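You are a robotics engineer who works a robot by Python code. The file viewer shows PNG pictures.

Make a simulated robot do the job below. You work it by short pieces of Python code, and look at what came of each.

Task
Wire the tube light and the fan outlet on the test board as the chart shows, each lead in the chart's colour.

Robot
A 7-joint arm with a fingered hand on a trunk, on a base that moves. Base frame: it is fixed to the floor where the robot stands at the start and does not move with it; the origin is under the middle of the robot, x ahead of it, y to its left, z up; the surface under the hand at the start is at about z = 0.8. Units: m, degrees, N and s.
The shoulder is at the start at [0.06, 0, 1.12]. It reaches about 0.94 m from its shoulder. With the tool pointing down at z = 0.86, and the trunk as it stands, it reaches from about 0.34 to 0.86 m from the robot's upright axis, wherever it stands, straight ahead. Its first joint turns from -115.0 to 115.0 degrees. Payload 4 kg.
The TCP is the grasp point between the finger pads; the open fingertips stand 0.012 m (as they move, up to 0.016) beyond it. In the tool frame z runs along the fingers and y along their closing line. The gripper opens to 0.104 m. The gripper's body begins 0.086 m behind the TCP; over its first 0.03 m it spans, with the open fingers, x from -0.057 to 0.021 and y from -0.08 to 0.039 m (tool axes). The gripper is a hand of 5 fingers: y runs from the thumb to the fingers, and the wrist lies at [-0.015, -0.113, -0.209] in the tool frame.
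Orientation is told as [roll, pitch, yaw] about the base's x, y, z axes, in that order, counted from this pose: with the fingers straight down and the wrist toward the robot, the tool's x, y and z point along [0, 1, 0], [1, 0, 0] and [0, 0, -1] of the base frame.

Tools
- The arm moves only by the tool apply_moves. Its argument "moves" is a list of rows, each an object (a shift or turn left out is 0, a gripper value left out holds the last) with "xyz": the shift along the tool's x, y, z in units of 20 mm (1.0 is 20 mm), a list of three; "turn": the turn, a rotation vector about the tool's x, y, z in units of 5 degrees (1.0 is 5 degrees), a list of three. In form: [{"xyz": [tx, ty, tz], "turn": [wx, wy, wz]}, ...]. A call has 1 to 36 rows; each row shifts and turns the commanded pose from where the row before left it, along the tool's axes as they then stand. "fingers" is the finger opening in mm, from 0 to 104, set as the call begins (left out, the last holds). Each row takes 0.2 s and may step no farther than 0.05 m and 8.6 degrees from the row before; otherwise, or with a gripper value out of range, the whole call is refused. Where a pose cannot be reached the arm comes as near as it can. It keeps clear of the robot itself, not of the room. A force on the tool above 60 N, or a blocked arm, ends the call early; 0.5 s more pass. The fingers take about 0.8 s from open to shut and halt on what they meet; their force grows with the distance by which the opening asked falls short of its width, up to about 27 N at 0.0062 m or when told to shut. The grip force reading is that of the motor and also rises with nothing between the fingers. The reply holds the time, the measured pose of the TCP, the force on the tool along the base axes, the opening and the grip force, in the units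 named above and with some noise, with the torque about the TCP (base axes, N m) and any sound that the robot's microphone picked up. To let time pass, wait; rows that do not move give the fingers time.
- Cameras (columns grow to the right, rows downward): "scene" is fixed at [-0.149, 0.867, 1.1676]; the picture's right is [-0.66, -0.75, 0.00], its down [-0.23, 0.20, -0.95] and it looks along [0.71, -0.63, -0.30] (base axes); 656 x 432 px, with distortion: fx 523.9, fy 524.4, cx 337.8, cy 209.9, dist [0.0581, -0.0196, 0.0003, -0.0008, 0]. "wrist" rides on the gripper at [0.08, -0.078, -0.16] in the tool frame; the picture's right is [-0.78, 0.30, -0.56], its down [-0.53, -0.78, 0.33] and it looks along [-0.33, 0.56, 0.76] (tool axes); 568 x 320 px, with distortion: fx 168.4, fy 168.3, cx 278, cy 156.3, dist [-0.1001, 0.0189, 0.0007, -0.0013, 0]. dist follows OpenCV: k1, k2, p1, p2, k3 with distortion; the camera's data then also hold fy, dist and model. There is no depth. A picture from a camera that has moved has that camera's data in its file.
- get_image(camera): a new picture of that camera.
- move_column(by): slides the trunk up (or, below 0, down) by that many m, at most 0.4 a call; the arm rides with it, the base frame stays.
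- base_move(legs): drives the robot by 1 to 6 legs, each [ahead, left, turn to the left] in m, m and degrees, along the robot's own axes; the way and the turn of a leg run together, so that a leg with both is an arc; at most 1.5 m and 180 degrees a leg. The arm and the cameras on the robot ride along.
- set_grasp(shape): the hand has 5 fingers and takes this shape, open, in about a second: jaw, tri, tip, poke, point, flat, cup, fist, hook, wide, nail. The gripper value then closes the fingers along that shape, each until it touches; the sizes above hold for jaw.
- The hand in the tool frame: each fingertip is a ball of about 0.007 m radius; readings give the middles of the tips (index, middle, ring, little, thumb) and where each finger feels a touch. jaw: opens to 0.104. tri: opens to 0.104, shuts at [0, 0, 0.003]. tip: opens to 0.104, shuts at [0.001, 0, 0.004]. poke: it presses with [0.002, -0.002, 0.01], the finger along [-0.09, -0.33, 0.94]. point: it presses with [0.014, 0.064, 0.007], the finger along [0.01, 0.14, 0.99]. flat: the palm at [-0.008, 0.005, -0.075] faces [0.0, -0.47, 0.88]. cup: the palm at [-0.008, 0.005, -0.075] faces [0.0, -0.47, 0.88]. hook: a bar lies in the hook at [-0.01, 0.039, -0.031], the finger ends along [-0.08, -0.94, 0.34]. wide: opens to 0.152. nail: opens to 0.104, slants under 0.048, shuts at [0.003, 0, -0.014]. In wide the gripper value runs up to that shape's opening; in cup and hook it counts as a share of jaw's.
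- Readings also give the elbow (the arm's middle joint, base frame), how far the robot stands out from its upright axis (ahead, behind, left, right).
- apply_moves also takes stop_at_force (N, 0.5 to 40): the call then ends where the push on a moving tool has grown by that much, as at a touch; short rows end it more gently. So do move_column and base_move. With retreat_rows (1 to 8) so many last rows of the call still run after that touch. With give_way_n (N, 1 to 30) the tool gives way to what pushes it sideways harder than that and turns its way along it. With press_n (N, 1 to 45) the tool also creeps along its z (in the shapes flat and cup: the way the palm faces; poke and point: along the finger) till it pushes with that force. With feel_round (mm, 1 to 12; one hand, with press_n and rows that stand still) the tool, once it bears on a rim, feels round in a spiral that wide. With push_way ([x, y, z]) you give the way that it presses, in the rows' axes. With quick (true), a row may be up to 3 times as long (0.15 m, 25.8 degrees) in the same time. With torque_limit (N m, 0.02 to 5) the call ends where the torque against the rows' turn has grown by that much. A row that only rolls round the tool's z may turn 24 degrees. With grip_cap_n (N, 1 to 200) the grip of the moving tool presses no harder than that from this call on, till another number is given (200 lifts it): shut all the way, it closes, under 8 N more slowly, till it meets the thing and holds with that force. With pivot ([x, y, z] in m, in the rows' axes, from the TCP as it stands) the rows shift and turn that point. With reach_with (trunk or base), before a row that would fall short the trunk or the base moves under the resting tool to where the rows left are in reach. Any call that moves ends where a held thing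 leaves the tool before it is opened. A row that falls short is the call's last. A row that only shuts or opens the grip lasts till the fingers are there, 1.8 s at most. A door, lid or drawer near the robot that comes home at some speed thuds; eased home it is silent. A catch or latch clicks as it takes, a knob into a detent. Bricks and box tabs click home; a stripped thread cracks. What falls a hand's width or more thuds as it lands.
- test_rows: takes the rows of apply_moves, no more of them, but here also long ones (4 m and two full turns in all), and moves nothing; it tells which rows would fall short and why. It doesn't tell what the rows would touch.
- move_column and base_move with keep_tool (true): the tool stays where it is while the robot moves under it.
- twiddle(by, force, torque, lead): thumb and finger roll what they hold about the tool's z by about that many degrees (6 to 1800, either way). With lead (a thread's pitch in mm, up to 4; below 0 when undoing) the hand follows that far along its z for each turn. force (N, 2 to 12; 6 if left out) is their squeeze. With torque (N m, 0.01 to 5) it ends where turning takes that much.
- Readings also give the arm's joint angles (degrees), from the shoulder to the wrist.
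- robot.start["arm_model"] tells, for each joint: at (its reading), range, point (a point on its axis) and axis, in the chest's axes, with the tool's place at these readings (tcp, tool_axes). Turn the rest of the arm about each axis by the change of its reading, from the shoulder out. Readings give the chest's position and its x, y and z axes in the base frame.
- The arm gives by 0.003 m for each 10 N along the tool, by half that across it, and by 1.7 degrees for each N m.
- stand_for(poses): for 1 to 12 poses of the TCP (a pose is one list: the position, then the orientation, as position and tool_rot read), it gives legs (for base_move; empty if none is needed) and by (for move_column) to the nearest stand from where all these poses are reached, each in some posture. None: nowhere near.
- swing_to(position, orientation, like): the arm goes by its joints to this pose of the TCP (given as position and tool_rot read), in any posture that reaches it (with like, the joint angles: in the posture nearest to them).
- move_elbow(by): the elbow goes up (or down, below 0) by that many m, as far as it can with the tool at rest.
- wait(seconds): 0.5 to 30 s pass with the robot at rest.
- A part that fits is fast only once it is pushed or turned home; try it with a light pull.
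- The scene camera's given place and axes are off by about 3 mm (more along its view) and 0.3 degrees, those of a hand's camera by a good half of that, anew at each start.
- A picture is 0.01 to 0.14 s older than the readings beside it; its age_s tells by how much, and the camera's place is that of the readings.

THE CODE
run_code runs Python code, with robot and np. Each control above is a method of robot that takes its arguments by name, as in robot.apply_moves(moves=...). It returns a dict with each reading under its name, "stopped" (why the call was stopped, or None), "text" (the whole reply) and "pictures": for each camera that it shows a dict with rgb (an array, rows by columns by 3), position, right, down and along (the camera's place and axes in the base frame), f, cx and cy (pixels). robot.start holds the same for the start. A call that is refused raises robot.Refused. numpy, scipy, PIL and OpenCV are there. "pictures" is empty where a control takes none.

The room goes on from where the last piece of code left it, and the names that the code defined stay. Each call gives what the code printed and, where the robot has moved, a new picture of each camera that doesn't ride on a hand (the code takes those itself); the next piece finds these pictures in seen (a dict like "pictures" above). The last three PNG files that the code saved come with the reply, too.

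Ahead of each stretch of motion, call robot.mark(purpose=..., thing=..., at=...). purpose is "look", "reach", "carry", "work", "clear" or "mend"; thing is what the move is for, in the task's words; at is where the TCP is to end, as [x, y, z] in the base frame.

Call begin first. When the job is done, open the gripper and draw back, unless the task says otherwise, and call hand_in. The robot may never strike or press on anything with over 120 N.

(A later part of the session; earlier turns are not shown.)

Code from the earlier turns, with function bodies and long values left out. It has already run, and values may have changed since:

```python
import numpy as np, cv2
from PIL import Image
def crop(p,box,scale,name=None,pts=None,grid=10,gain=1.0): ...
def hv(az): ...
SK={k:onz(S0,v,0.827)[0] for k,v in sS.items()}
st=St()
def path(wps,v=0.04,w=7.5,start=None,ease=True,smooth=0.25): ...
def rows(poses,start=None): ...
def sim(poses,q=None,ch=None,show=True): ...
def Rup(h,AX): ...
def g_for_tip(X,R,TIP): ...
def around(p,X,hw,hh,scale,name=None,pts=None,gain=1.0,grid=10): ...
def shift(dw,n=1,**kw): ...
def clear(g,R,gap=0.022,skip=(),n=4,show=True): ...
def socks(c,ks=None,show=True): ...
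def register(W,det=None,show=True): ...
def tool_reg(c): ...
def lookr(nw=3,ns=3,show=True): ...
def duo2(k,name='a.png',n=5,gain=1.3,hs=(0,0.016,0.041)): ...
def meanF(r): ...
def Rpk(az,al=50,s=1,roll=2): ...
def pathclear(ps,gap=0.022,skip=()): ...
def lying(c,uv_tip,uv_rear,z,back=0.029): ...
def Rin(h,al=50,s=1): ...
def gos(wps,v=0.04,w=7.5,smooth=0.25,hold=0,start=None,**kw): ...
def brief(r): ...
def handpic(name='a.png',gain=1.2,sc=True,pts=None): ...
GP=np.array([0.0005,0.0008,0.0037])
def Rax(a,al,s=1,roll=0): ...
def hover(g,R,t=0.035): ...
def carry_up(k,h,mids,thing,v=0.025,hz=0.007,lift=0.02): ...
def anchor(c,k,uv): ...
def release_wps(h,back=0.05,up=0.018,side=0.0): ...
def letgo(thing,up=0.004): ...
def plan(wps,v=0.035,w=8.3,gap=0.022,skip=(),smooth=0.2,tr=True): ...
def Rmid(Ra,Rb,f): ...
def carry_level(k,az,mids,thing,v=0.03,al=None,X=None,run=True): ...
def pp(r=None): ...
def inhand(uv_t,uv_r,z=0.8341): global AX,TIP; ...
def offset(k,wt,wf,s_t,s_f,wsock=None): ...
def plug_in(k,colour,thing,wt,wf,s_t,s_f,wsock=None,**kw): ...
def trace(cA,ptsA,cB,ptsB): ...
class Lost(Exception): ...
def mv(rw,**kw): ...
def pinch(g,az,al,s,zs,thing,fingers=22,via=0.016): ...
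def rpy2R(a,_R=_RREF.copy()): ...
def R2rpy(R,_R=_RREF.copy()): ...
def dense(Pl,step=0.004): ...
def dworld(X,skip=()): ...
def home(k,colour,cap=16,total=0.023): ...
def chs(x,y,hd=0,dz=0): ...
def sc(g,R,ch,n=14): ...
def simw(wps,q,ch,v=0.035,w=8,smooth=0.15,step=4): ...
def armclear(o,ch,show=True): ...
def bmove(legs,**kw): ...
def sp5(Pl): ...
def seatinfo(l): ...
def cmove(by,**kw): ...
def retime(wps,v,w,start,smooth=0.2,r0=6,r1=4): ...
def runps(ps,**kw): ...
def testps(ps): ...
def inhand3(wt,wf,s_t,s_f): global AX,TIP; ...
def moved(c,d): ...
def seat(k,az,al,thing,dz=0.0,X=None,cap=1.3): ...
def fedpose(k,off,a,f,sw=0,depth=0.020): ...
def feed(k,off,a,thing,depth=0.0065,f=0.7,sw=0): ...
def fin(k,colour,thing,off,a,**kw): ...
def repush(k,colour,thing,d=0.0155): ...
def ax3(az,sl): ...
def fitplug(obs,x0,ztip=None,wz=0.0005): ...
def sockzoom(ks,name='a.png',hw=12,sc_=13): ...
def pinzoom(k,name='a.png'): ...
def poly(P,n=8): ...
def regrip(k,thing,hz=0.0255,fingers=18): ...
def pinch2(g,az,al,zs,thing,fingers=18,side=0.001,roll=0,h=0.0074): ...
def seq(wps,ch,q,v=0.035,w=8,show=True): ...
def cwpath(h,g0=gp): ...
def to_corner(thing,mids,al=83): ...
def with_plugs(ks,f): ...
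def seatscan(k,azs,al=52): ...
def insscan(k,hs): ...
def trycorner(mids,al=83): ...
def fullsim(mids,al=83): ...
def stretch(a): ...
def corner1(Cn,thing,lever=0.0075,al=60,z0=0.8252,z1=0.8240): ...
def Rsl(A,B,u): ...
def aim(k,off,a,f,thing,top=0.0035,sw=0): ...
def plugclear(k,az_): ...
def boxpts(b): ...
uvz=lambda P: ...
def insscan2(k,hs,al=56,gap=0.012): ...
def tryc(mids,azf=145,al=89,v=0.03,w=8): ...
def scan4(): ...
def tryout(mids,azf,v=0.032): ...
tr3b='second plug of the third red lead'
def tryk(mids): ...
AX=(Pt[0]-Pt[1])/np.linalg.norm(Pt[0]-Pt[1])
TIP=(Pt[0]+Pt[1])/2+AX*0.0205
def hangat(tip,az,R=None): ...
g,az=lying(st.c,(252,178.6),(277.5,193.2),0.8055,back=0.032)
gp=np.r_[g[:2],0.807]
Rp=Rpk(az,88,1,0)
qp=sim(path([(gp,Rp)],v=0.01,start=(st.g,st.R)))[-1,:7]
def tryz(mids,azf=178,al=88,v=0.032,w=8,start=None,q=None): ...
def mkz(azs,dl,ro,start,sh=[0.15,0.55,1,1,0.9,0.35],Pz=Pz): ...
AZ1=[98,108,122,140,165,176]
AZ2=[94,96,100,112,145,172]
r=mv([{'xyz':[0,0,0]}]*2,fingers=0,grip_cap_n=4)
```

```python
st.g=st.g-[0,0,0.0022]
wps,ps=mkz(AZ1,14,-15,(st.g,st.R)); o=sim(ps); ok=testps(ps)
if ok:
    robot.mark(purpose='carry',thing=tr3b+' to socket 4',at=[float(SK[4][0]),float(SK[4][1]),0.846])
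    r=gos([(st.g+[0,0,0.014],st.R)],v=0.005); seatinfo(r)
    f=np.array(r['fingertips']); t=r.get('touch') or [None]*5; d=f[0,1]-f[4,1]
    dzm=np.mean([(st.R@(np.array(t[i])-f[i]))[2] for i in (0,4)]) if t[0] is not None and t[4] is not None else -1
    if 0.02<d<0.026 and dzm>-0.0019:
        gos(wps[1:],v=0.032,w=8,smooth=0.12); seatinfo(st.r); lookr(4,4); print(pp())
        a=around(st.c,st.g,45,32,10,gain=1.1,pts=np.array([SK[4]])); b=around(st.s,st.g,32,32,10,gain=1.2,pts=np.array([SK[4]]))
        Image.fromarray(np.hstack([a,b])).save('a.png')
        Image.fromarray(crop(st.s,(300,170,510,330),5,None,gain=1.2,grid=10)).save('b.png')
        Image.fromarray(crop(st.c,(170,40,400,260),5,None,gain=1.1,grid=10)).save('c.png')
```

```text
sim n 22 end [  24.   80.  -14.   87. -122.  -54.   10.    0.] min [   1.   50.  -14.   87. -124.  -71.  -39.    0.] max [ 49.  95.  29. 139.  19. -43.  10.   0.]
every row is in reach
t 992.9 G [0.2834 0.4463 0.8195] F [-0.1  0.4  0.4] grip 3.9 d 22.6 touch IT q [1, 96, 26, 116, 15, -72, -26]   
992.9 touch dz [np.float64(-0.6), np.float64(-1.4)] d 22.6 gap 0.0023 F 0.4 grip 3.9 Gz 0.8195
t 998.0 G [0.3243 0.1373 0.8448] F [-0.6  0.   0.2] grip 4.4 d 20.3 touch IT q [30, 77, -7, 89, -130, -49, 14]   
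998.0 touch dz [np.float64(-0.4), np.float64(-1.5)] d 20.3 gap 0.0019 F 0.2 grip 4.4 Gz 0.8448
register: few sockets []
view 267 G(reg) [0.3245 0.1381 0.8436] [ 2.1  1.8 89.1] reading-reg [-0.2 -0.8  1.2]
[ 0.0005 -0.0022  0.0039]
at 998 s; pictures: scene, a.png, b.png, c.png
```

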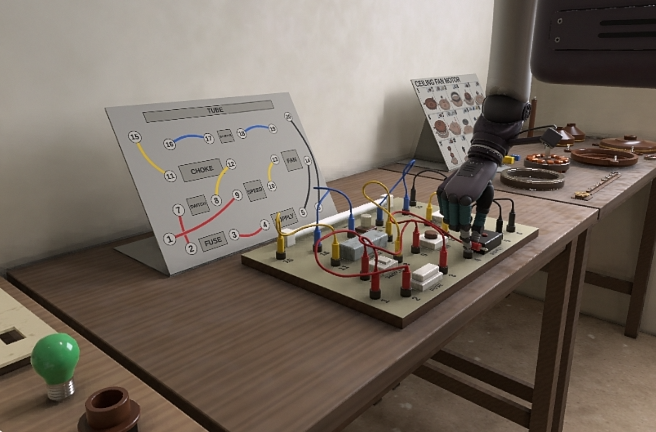

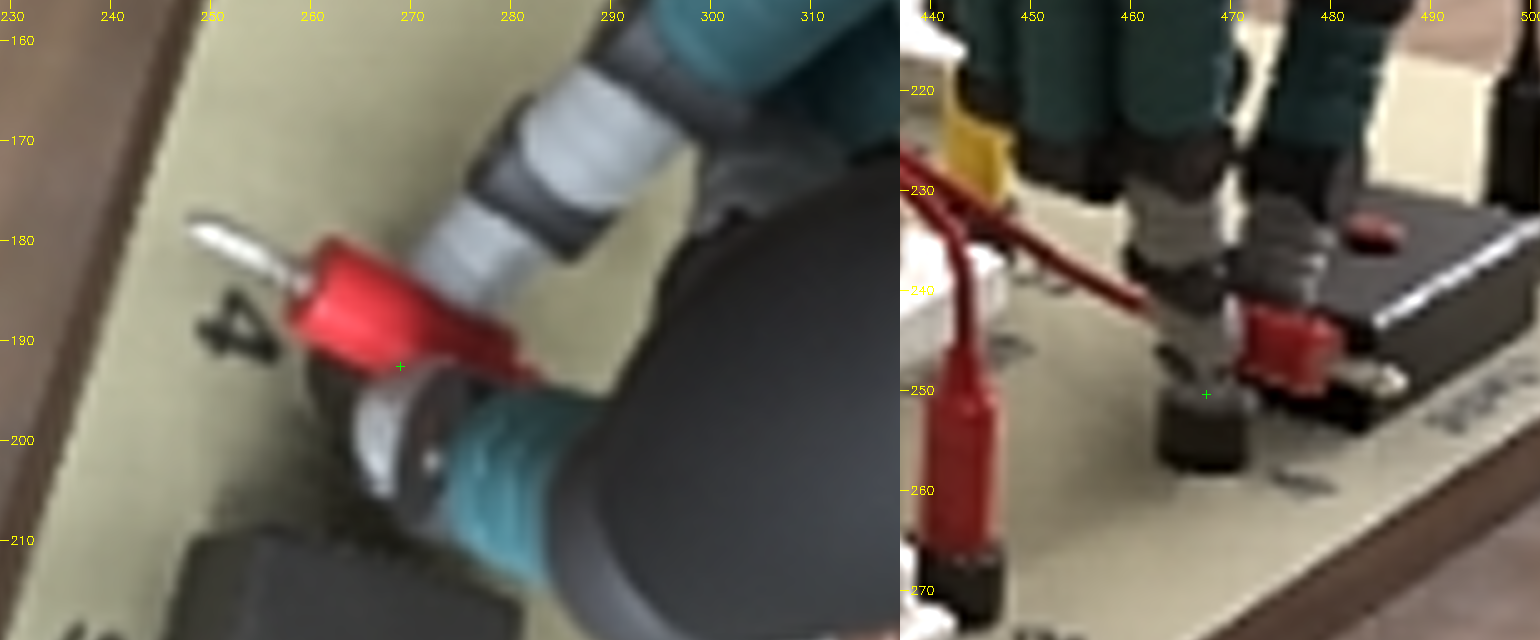

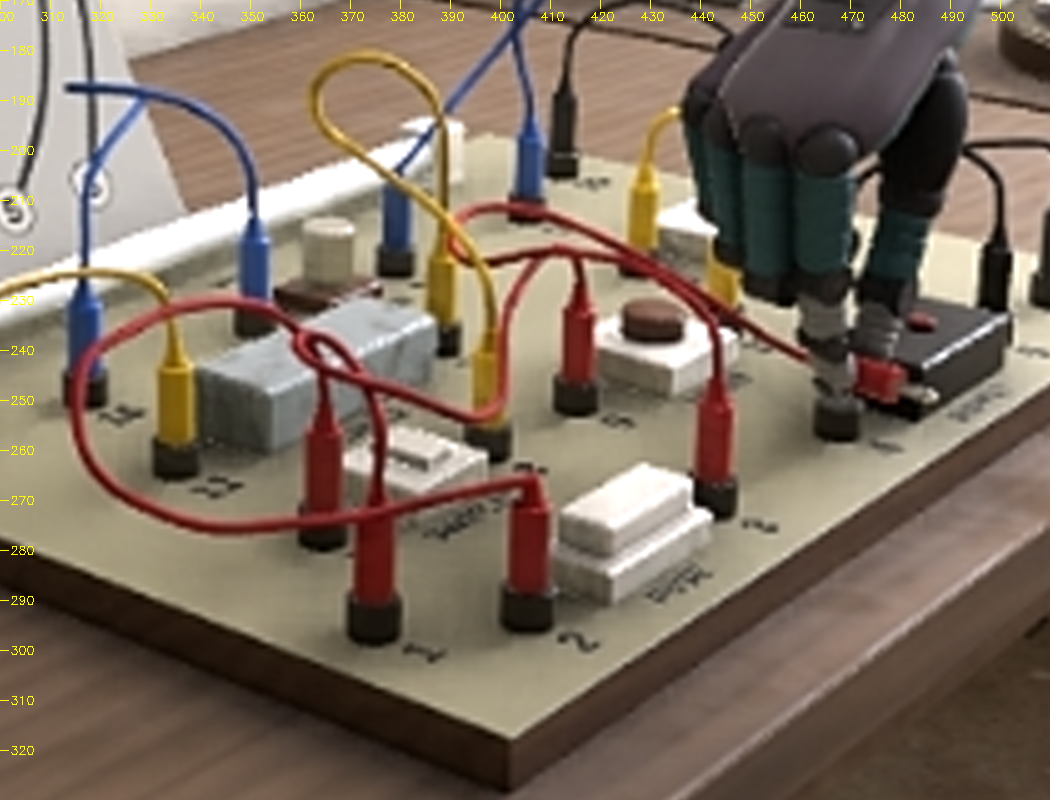

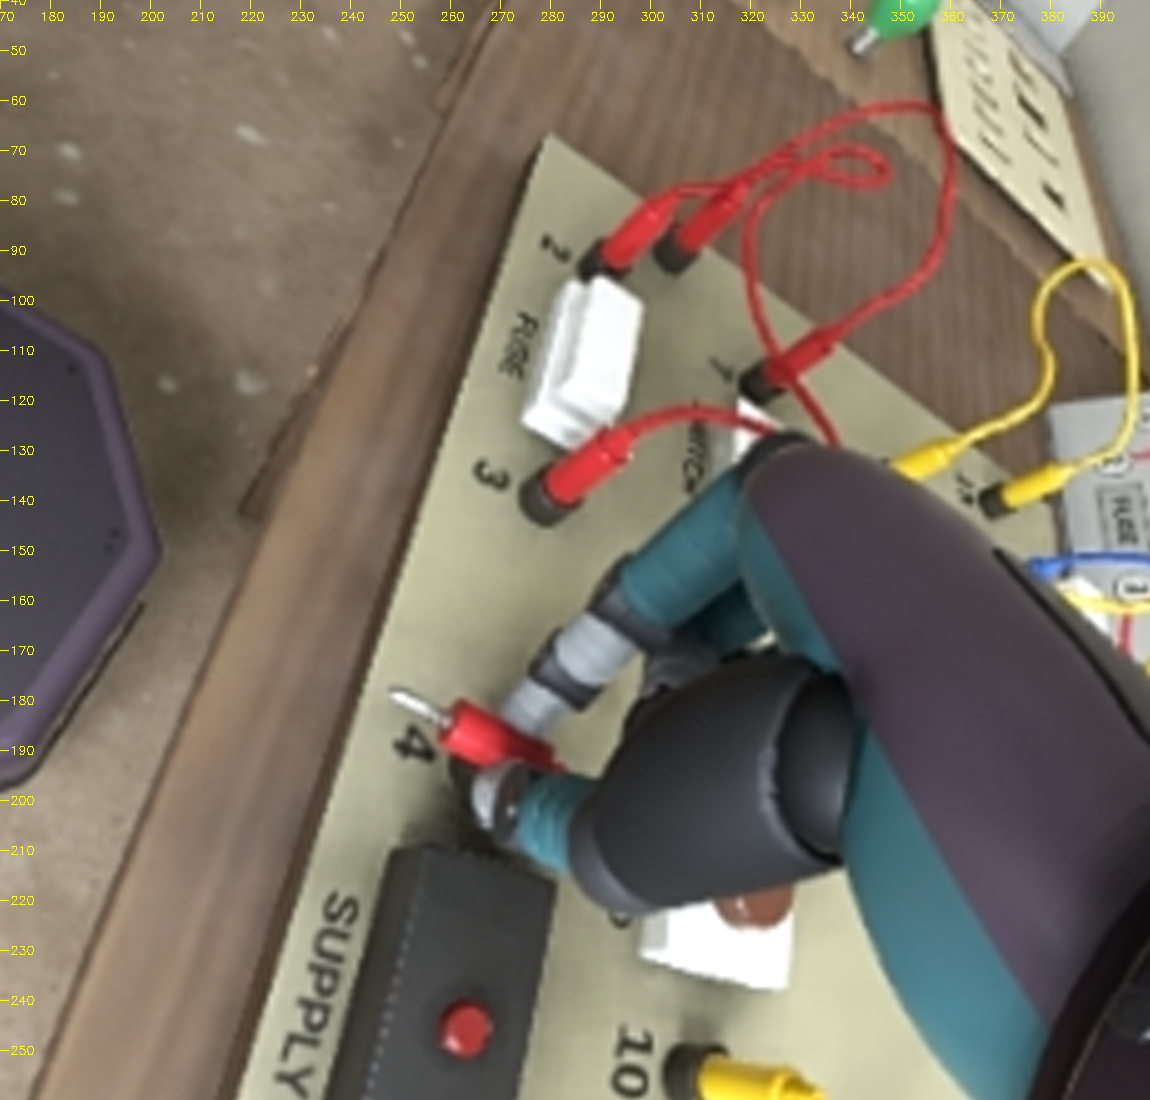

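```python
print(clear(SK[4]+[0,0.003,0.006],Rpk(180,60),0.008,skip=('s4',),show=False)[:5])
seat(4,180,60,tr3b,dz=0.0004); print(st.r['fingertips'][0],st.r['fingertips'][4],st.r['touch'])
```

```text
[(6.0, 'thumb', 'supply'), (8.7, 'curl', 'knob'), (10.2, 'tips', 'supply'), (10.3, 'curl', 'p9'), (12.1, 'curl', 'r19')]
t 998.9 G [0.3262 0.1385 0.8396] F [0.3 0.7 3.1] grip 3.8 d 20.3 touch IT q [30, 78, -7, 88, -131, -49, 13]   
t 1000.7 G [0.3259 0.1383 0.8376] F [0.7 0.1 2.8] grip 1.7 d 23.1 touch IT q [18, 89, -17, 65, -142, -75, 48]   
register: few sockets []
view 268 G(reg) [0.3267 0.1381 0.8362] [30.1  2.3 90.1] reading-reg [-0.8  0.2  1.4]
pinch above the plug axis, mm: 2.0 pp [ 0.0001 -0.0011  0.0044]
1000.7 touch dz [np.float64(0.6), np.float64(-0.0)] d 23.1 gap 0.0044 F 2.78 grip 1.7 Gz 0.8376
[0.001, 0.0101, 0.0051] [-0.0009, -0.013, 0.0037] [[0.0014, 0.0054, 0.0049], None, None, None, [0.0002, -0.0064, 0.0041]]
at 1001 s; pictures: scene, a.png
```

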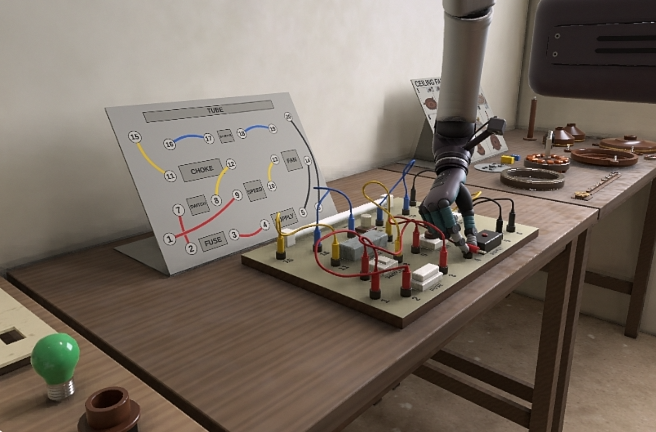

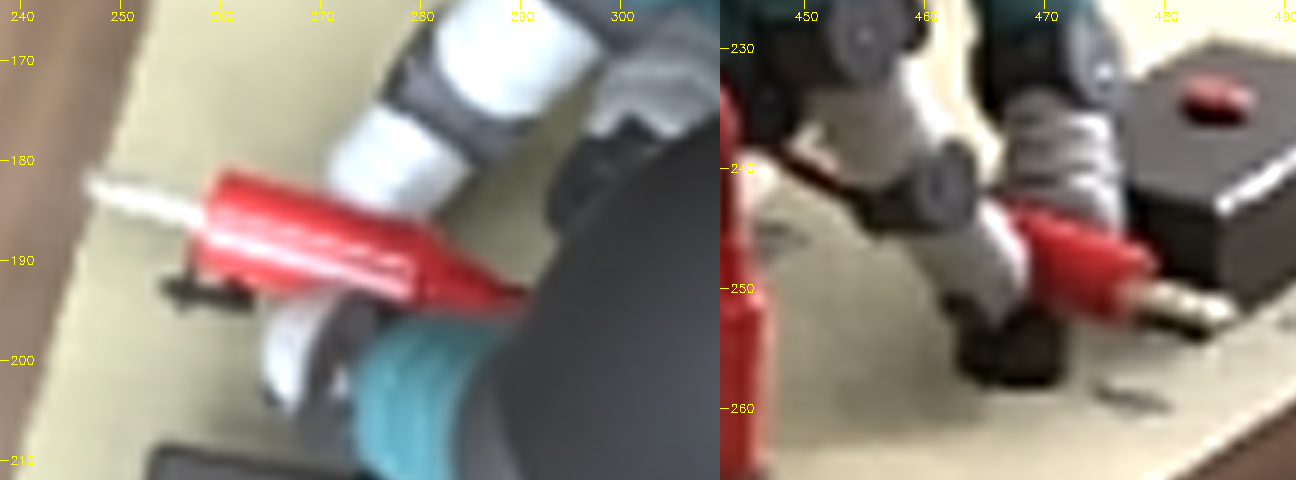

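```python
mv([{'xyz':[0,0,0]}]*3,fingers=0,grip_cap_n=7); seatinfo(st.r)
lookr(5,4); a=around(st.c,st.g,32,18,15,gain=1.0,grid=5); b=around(st.s,st.g,22,18,15,gain=1.1,grid=5); Image.fromarray(np.hstack([a,b])).save('c.png')
inhand((246.5,182),(280,190.5))
for h in (145,150,155,160):
    Ri=Rup(h,AX); print(h,clear(g_for_tip(SK[4]-[0,0,0.019],Ri,TIP),Ri,0.012,skip=('s4',),show=False)[:4])
h=153; Ri=Rup(h,AX); gi=g_for_tip(SK[4]+[0,0,0.007],Ri,TIP); R0=st.R
wps=[(st.g+[0,0,0.018],R0),(st.g+[-0.002,0,0.04],Rmid(R0,Ri,0.35)),(gi+[-0.002,-0.002,0.016],Rmid(R0,Ri,0.8)),(gi+[0,0,0.008],Ri),(gi,Ri)]
ps=retime(wps,0.010,6.5,(st.g,st.R),smooth=0.1,r0=3,r1=4); o=sim(ps); print(np.round(o[:,5]),np.abs(np.diff(o[:,:7],axis=0)).max()); pathclear(ps[2:],0.012,skip=('s4',)); ok=testps(ps)
print('pin height',np.round([(g_+R_@(TIP-GP))[2] for g_,R_ in ps],3))
```

```text
t 1001.8 G [0.3257 0.1383 0.8375] F [0.1 0.1 1.3] grip 6.8 d 21.2 touch IT q [19, 89, -17, 65, -142, -75, 48]   
1001.8 touch dz [np.float64(-1.5), np.float64(0.1)] d 21.2 gap 0.0029 F 1.26 grip 6.8 Gz 0.8375
register: few sockets []
view 269 G(reg) [0.3264 0.1381 0.8361] [30.2  2.2 90.1] reading-reg [-0.7  0.2  1.4]
TIP [ 0.0283 -0.002   0.0224] AX [ 0.8604 -0.0725  0.5044] len 0.04053355944021802
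145 [(11.2, 'tips', 'supply'), (17.1, 'index', 'p3'), (18.4, 'thumb', 'supply'), (22.0, 'curl', 'p3')]
150 [(10.3, 'tips', 'supply'), (16.2, 'thumb', 'supply'), (21.2, 'index', 'p3'), (23.9, 'curl', 'p3')]
155 [(9.5, 'tips', 'supply'), (14.0, 'thumb', 'supply'), (25.3, 'index', 'p3'), (25.9, 'index', 'board')]
160 [(8.8, 'tips', 'supply'), (11.9, 'thumb', 'supply'), (25.9, 'index', 'board'), (25.9, 'thumb', 'board')]
sim n 21 end [ 55.  92.  -1. 112. -65. -79. -90.   0.] min [  12.   69.  -26.   65. -138.  -79.  -90.    0.] max [ 55.  92.  -1. 118. -63. -46.  47.   0.]
[-76. -78. -78. -75. -69. -63. -58. -54. -50. -47. -46. -47. -50. -55. -61. -67. -73. -78. -79. -79. -79.] 12.705664251067159
path clearance [(12.2, 'tips', 'supply', 0), (17.6, 'tips', 'supply', 1), (21.4, 'tips', 'supply', 2)]
every row is in reach
pin height [0.836 0.84  0.848 0.853 0.853 0.854 0.855 0.856 0.856 0.855 0.854 0.853 0.852 0.852 0.852 0.85  0.847 0.844 0.839 0.836 0.835]
at 1002 s; pictures: scene, c.png
```

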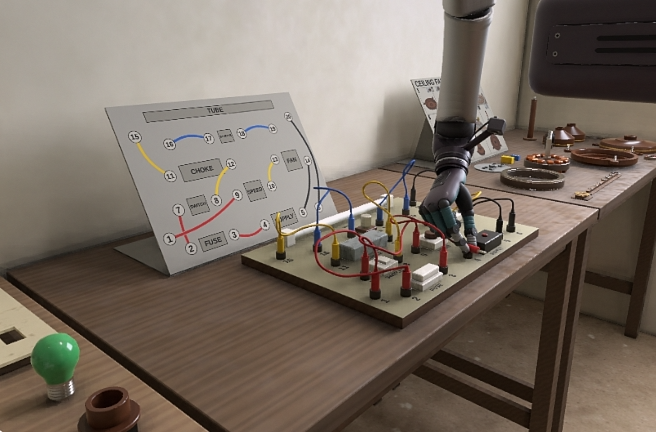

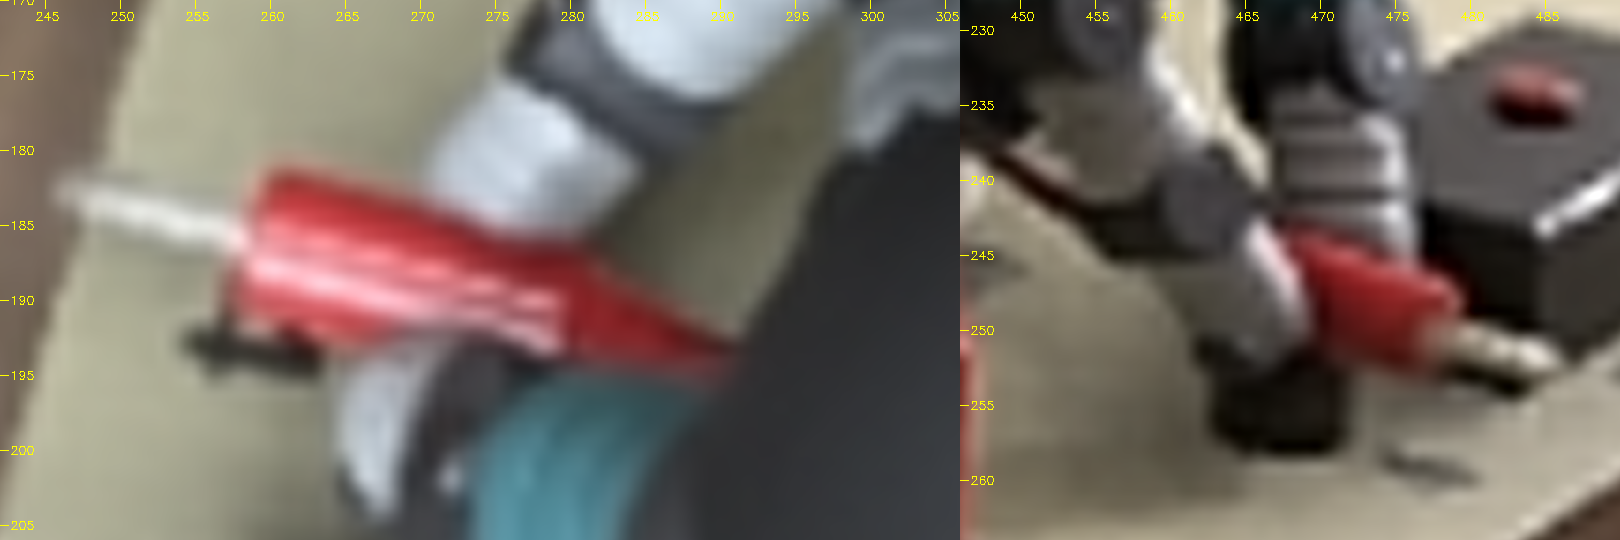

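```python
if ok:
    robot.mark(purpose='carry',thing=tr3b+' to socket 4',at=[float(x) for x in gi])
    runps(ps); seatinfo(st.r); duo2(4,hs=(0,.007,.023,.048)); pinzoom(4,'b.png')
```

```text
t 1006.4 G [0.3251 0.1355 0.8682] F [-0.8  0.3 -0.4] grip 7.2 d 21.2 touch IT q [81, 95, 15, 112, -80, -55, -98]   
1006.4 touch dz [np.float64(-0.5), np.float64(0.1)] d 21.2 gap 0.0028 F -0.4 grip 7.2 Gz 0.8682
register: few sockets []
view 270 G(reg) [0.3255 0.1368 0.8674] [-59.8  -4.5  62.9] reading-reg [-0.4 -1.3  0.8]
at 1006 s; pictures: scene, a.png, b.png
```

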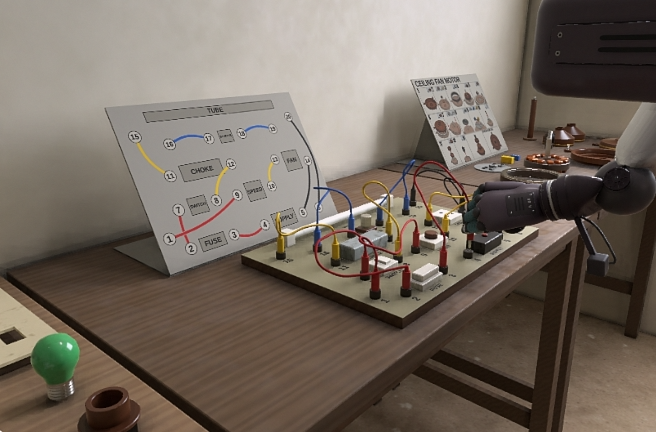

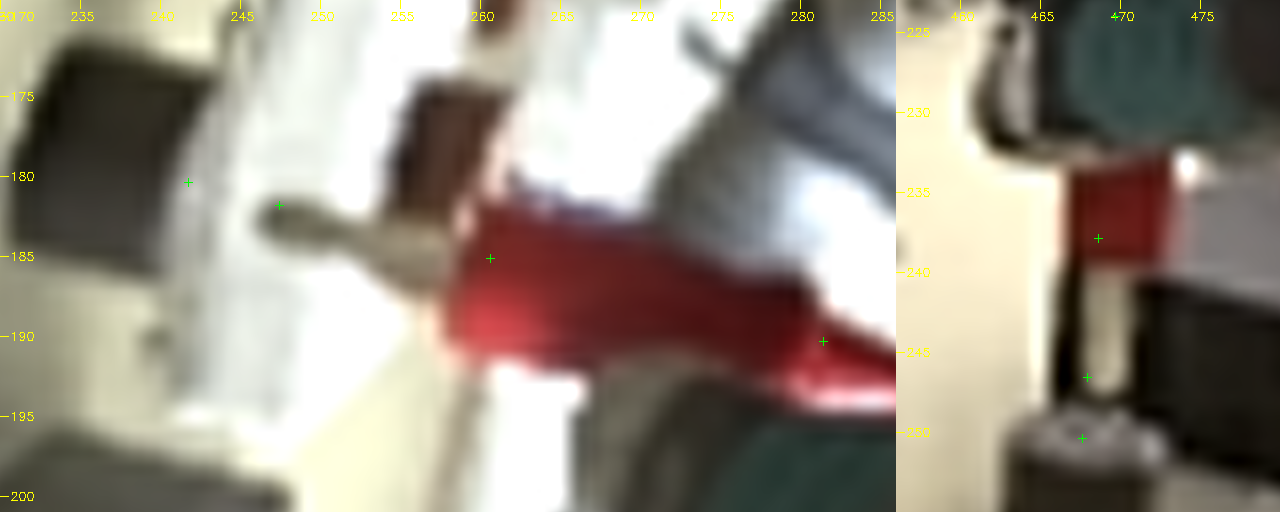

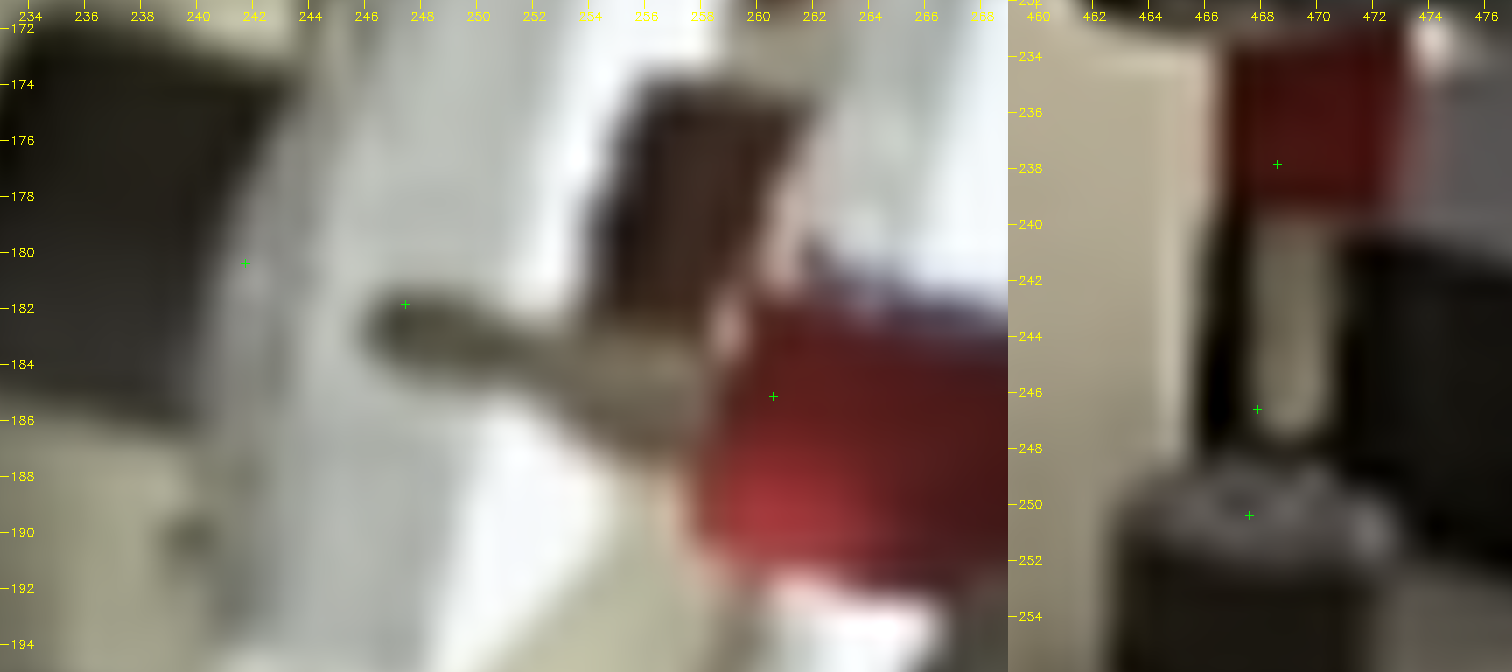

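```python
off,a=offset(4,(246,182.6),(258.7,186.4),(468.9,247.4),(469.7,238.6),wsock=(241.8,180.35))
g2,R2=fedpose(4,off,a,0.5,depth=0.023); p_=path([(g2,R2)],v=0.005,w=4,start=(st.g,st.R)); sim(p_); clear(g2+[0,0,0.004],R2,0.012,skip=('s4',))
if testps(p_) and np.hypot(*off[:2])<0.004:
    fin(4,'red',tr3b,off,a,f=0.5)
```

```text
tip mm [-1.3 -1.2  5.7] [array([-0.07, -0.05]), array([ 0.01, -0.06])] lean [ 1.2 -2.7] len 15.7
sim n 7 end [ 75.  99.  11. 107. -77. -61. -99.   0.] min [ 75.  96.  11. 107. -79. -61. -99.   0.] max [ 80.  99.  15. 111. -77. -56. -98.   0.]
[(11.1, 'tips', 'supply'), (15.4, 'thumb', 'supply'), (21.7, 'index', 'p3'), (22.8, 'curl', 'p3')]
every row is in reach
t 1008.0 G [0.3265 0.1381 0.8585] F [0.3 0.6 3.5] grip 7.5 d 20.7 touch IT q [81, 97, 15, 110, -80, -54, -99]   
t 1008.7 G [0.3266 0.1381 0.8584] F [-0.2  0.3  3.4] grip 16.4 d 20.7 touch IT q [81, 97, 15, 110, -80, -54, -99]   
t 1010.8 G [0.3266 0.1386 0.8445] F [-3.1  0.1 11.2] grip 16.4 d 19.8 touch IT q [81, 99, 15, 108, -81, -55, -98] heard: snap  
register: few sockets []
view 271 G(reg) [0.3244 0.139  0.8422] [-60.1  -4.6  62.9] reading-reg [ 2.1 -0.3  2.3]
{19: 'blue', 18: 'blue', 13: 'yellow', 10: 'yellow', 14: 'black', 5: 'black', 6: 'black', 16: 'blue', 17: 'blue', 8: 'yellow', 12: 'yellow', 15: 'yellow', 11: 'yellow', 20: 'black', 7: 'red', 1: 'red', 9: 'red', 2: 'red', 3: 'red', 4: 'red'}
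at 1011 s; pictures: scene, a.png
```

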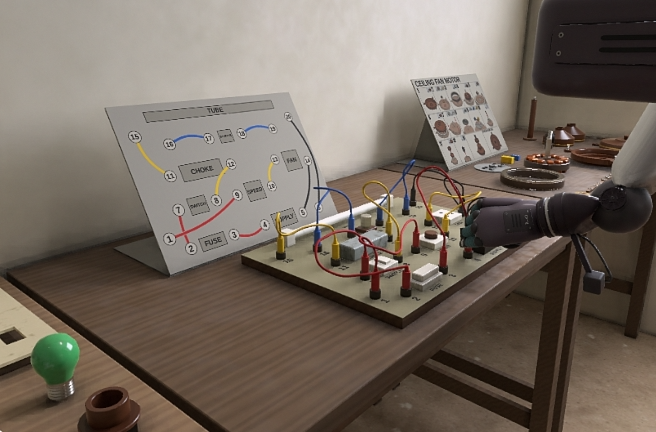

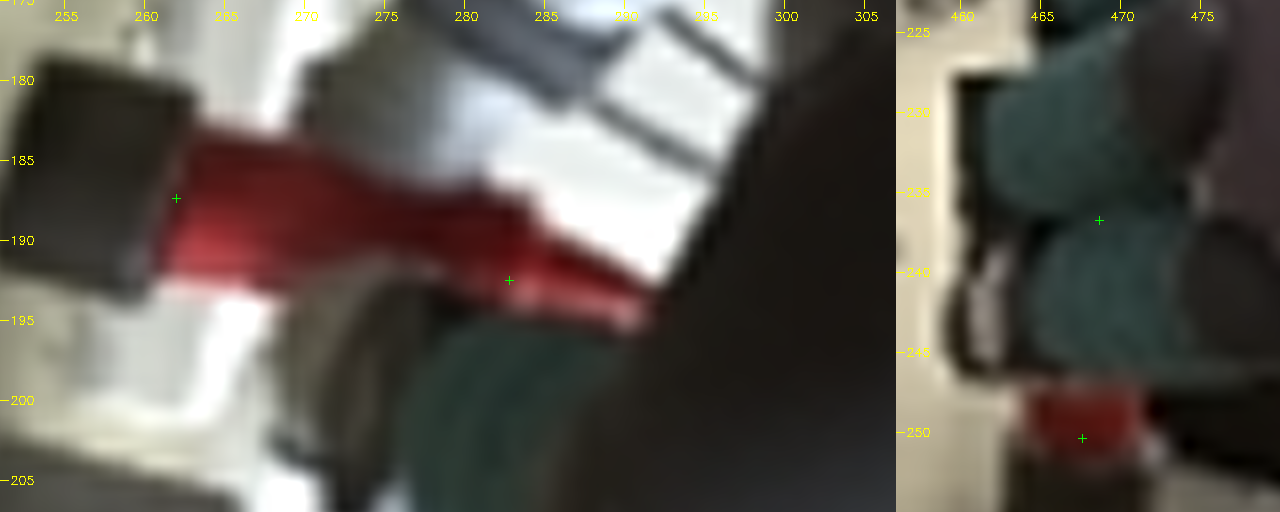

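```python
g0=st.g+[0,0,0.002]; R0=st.R; Rv=Rpk(160,100,1,0)
wps=[(g0+hv(160)*0.028+[0,0,0.011],R0),(np.array([0.278,0.145,0.90]),Rmid(R0,Rv,0.25)),(np.array([0.268,0.14,1.0]),Rmid(R0,Rv,0.75)),(np.array([0.285,0.13,1.10]),Rv)]
ps=retime(wps,0.028,7,(g0,R0),smooth=0.1,r0=4,r1=4); o=sim(ps); print(np.round(o[:,5]),np.abs(np.diff(o[:,:7],axis=0)).max()); pathclear(ps[2:],0.02)
gk=st.g.copy(); st.g=g0
if testps(ps):
    robot.mark(purpose='clear',thing=tr3b,at=[0.285,0.13,1.10])
    mv(shift([0,0,0.005],1),fingers=18)
    rw=rows(ps,start=(g0,R0)); mv(rw[:7]); mv(rw[7:],fingers=45); st.g,st.R=ps[-1]
    lookr(6,6)
    Image.fromarray(np.clip(st.c['rgb'],0,255).astype(np.uint8)).resize((1420,800),Image.BICUBIC).save('c.png')
    Image.fromarray(crop(st.s,(235,150,545,335),5,None,gain=1.15,grid=1000)).save('b.png')
else: st.g=gk
```

```text
sim n 15 end [  41.   29.   -7.  122. -128.  -55.   17.    0.] min [  41.   29.   -7.  108. -128.  -59.  -99.    0.] max [ 80.  99.  14. 130. -77. -37.  17.   0.]
[-56. -58. -59. -56. -52. -47. -41. -37. -37. -40. -44. -48. -51. -54. -55.] 20.250061526111352
path clearance [(17.3, 'tips', 'p4', 0), (27.7, 'tips', 'p4', 1), (45.0, 'tips', 'p4', 2)]
every row is in reach
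t 1011.8 G [0.3258 0.1378 0.8458] F [-0.4  0.6 -0.7] grip 0.2 d 36.0  q [81, 99, 15, 108, -80, -55, -98]   
t 1013.8 G [0.275  0.141  0.9485] F [0.4 0.5 0.3] grip 0.1 d 34.9  q [76, 65, 16, 129, -83, -35, -68]   
t 1015.7 G [0.2877 0.1298 1.102 ] F [ 0.1 -0.3  0.1] grip 0.0 d 61.3  q [49, 30, 2, 122, -132, -51, 20]   
register: few sockets []
view 272 G(reg) [0.2892 0.1297 1.0999] [-9.9  0.3 69.9] reading-reg [-1.5  0.1  2. ]
at 1016 s; pictures: scene, c.png, b.png
```

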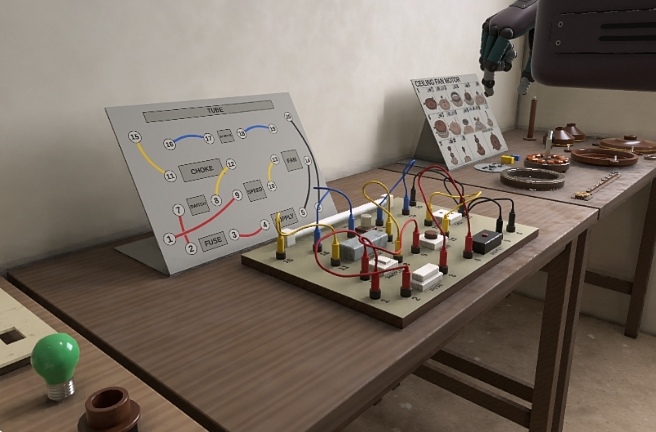

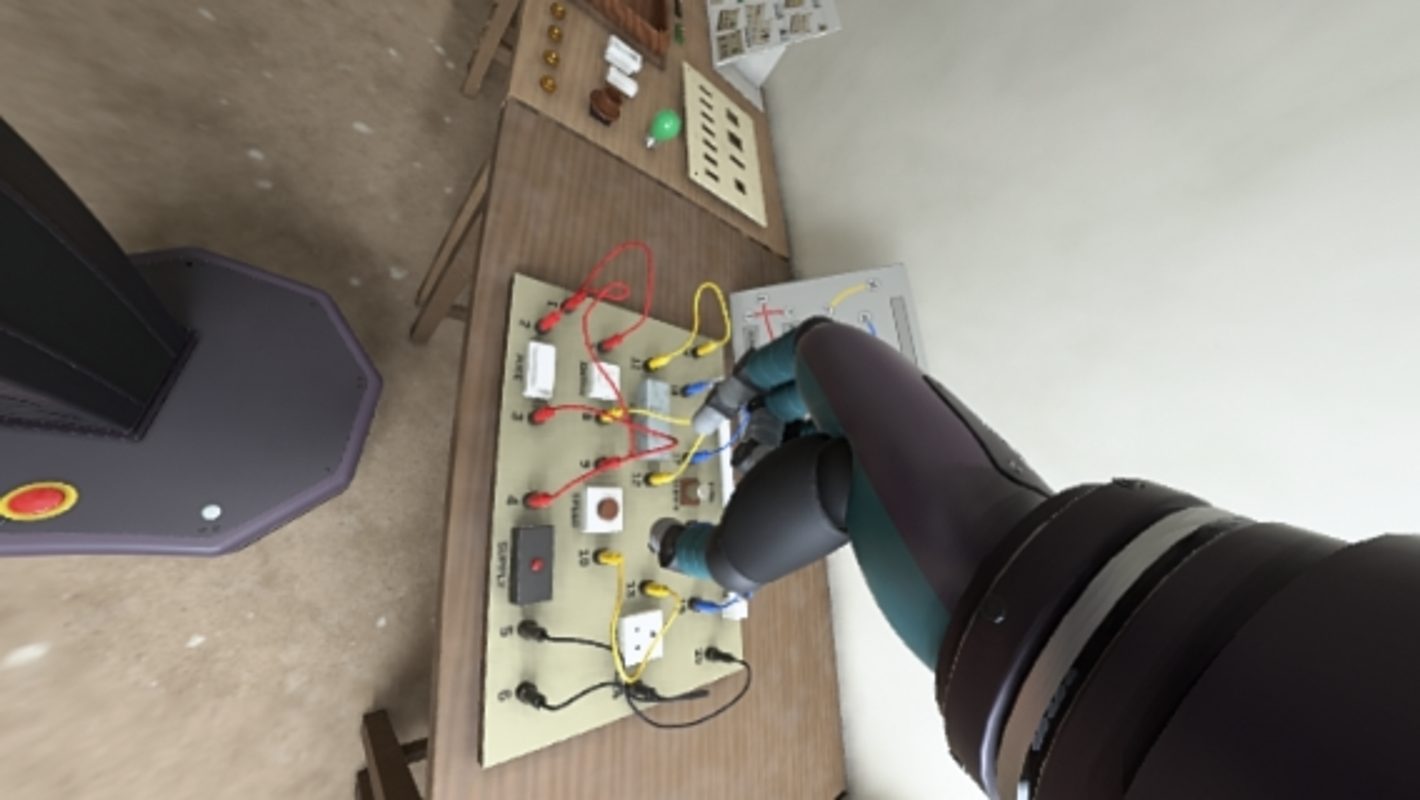

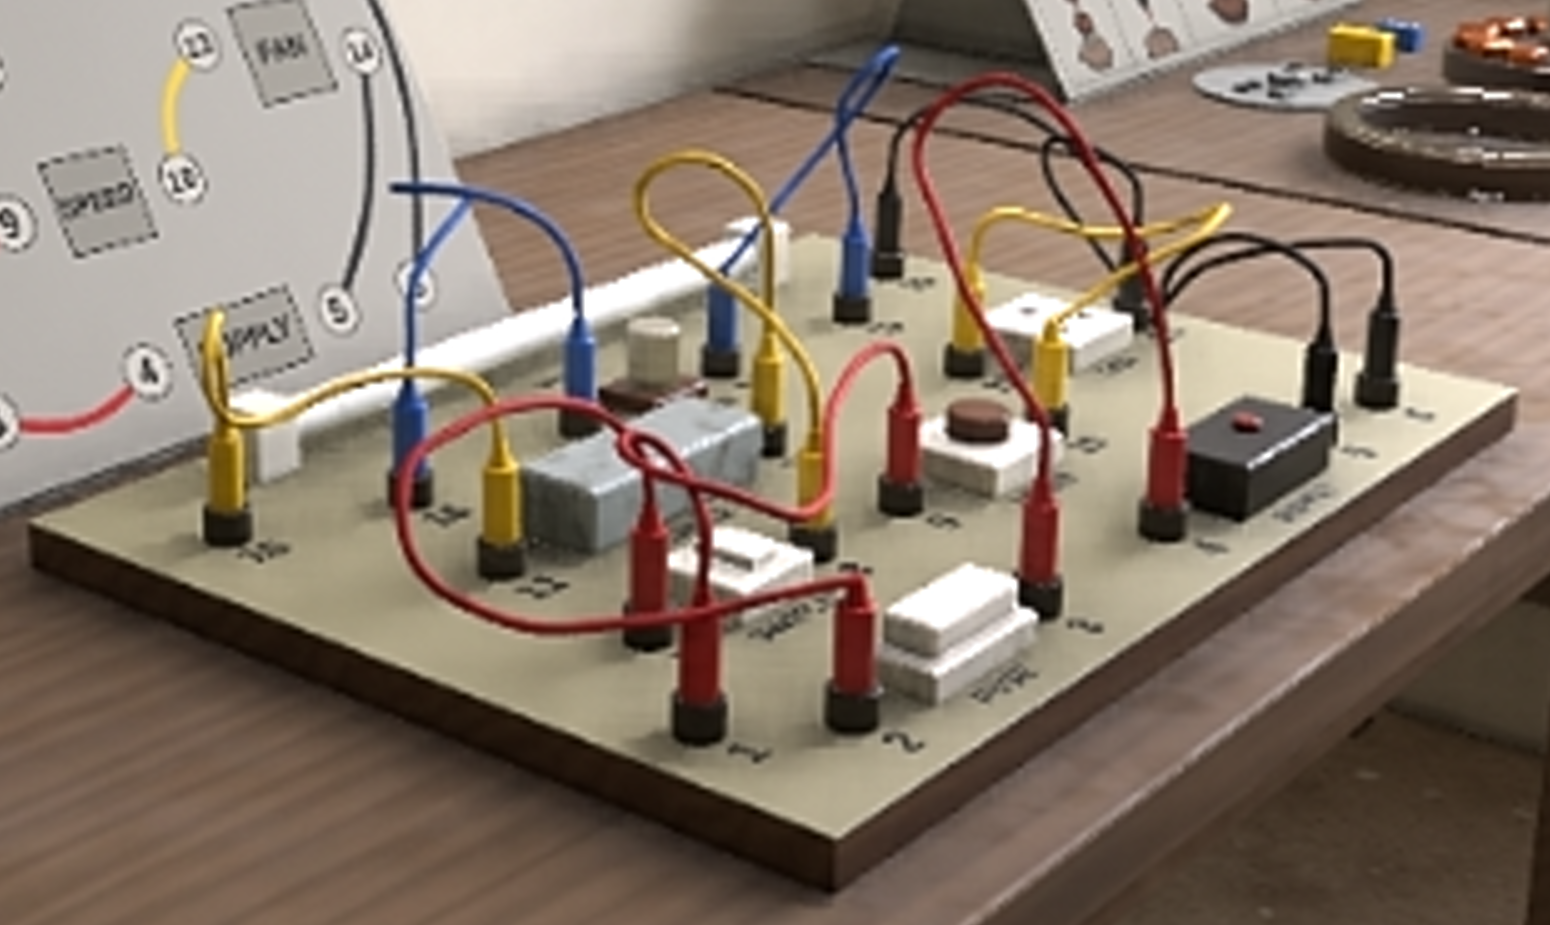

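```python
lookr(2,10,show=False)
tiles=[]
for k in range(1,21):
    X=SK[k]; t=around(st.s,X+[0,0,0.011],9,17,11,pts=[X,X+[0,0,0.025]],gain=1.35,grid=1000).copy()
    cv2.putText(t,str(k),(4,t.shape[0]-8),0,0.9,(255,255,255),2); tiles.append(t)
tiles.append(np.zeros_like(tiles[0]))
Image.fromarray(np.vstack([np.hstack(tiles[i:i+7]) for i in (0,7,14)])).save('a.png')
s0=np.asarray(robot.start['pictures']['scene']['rgb'],float); s1=np.asarray(st.s['rgb'],float)
Image.fromarray(np.clip(np.vstack([s0,s1]),0,255).astype(np.uint8)).resize((984,1296),Image.BICUBIC).save('b.png')
Image.fromarray(crop(st.c,(190,210,320,310),9,None,gain=1.1,grid=1000)).save('c.png')
```

```text
at 1016 s; pictures: a.png, b.png, c.png
```

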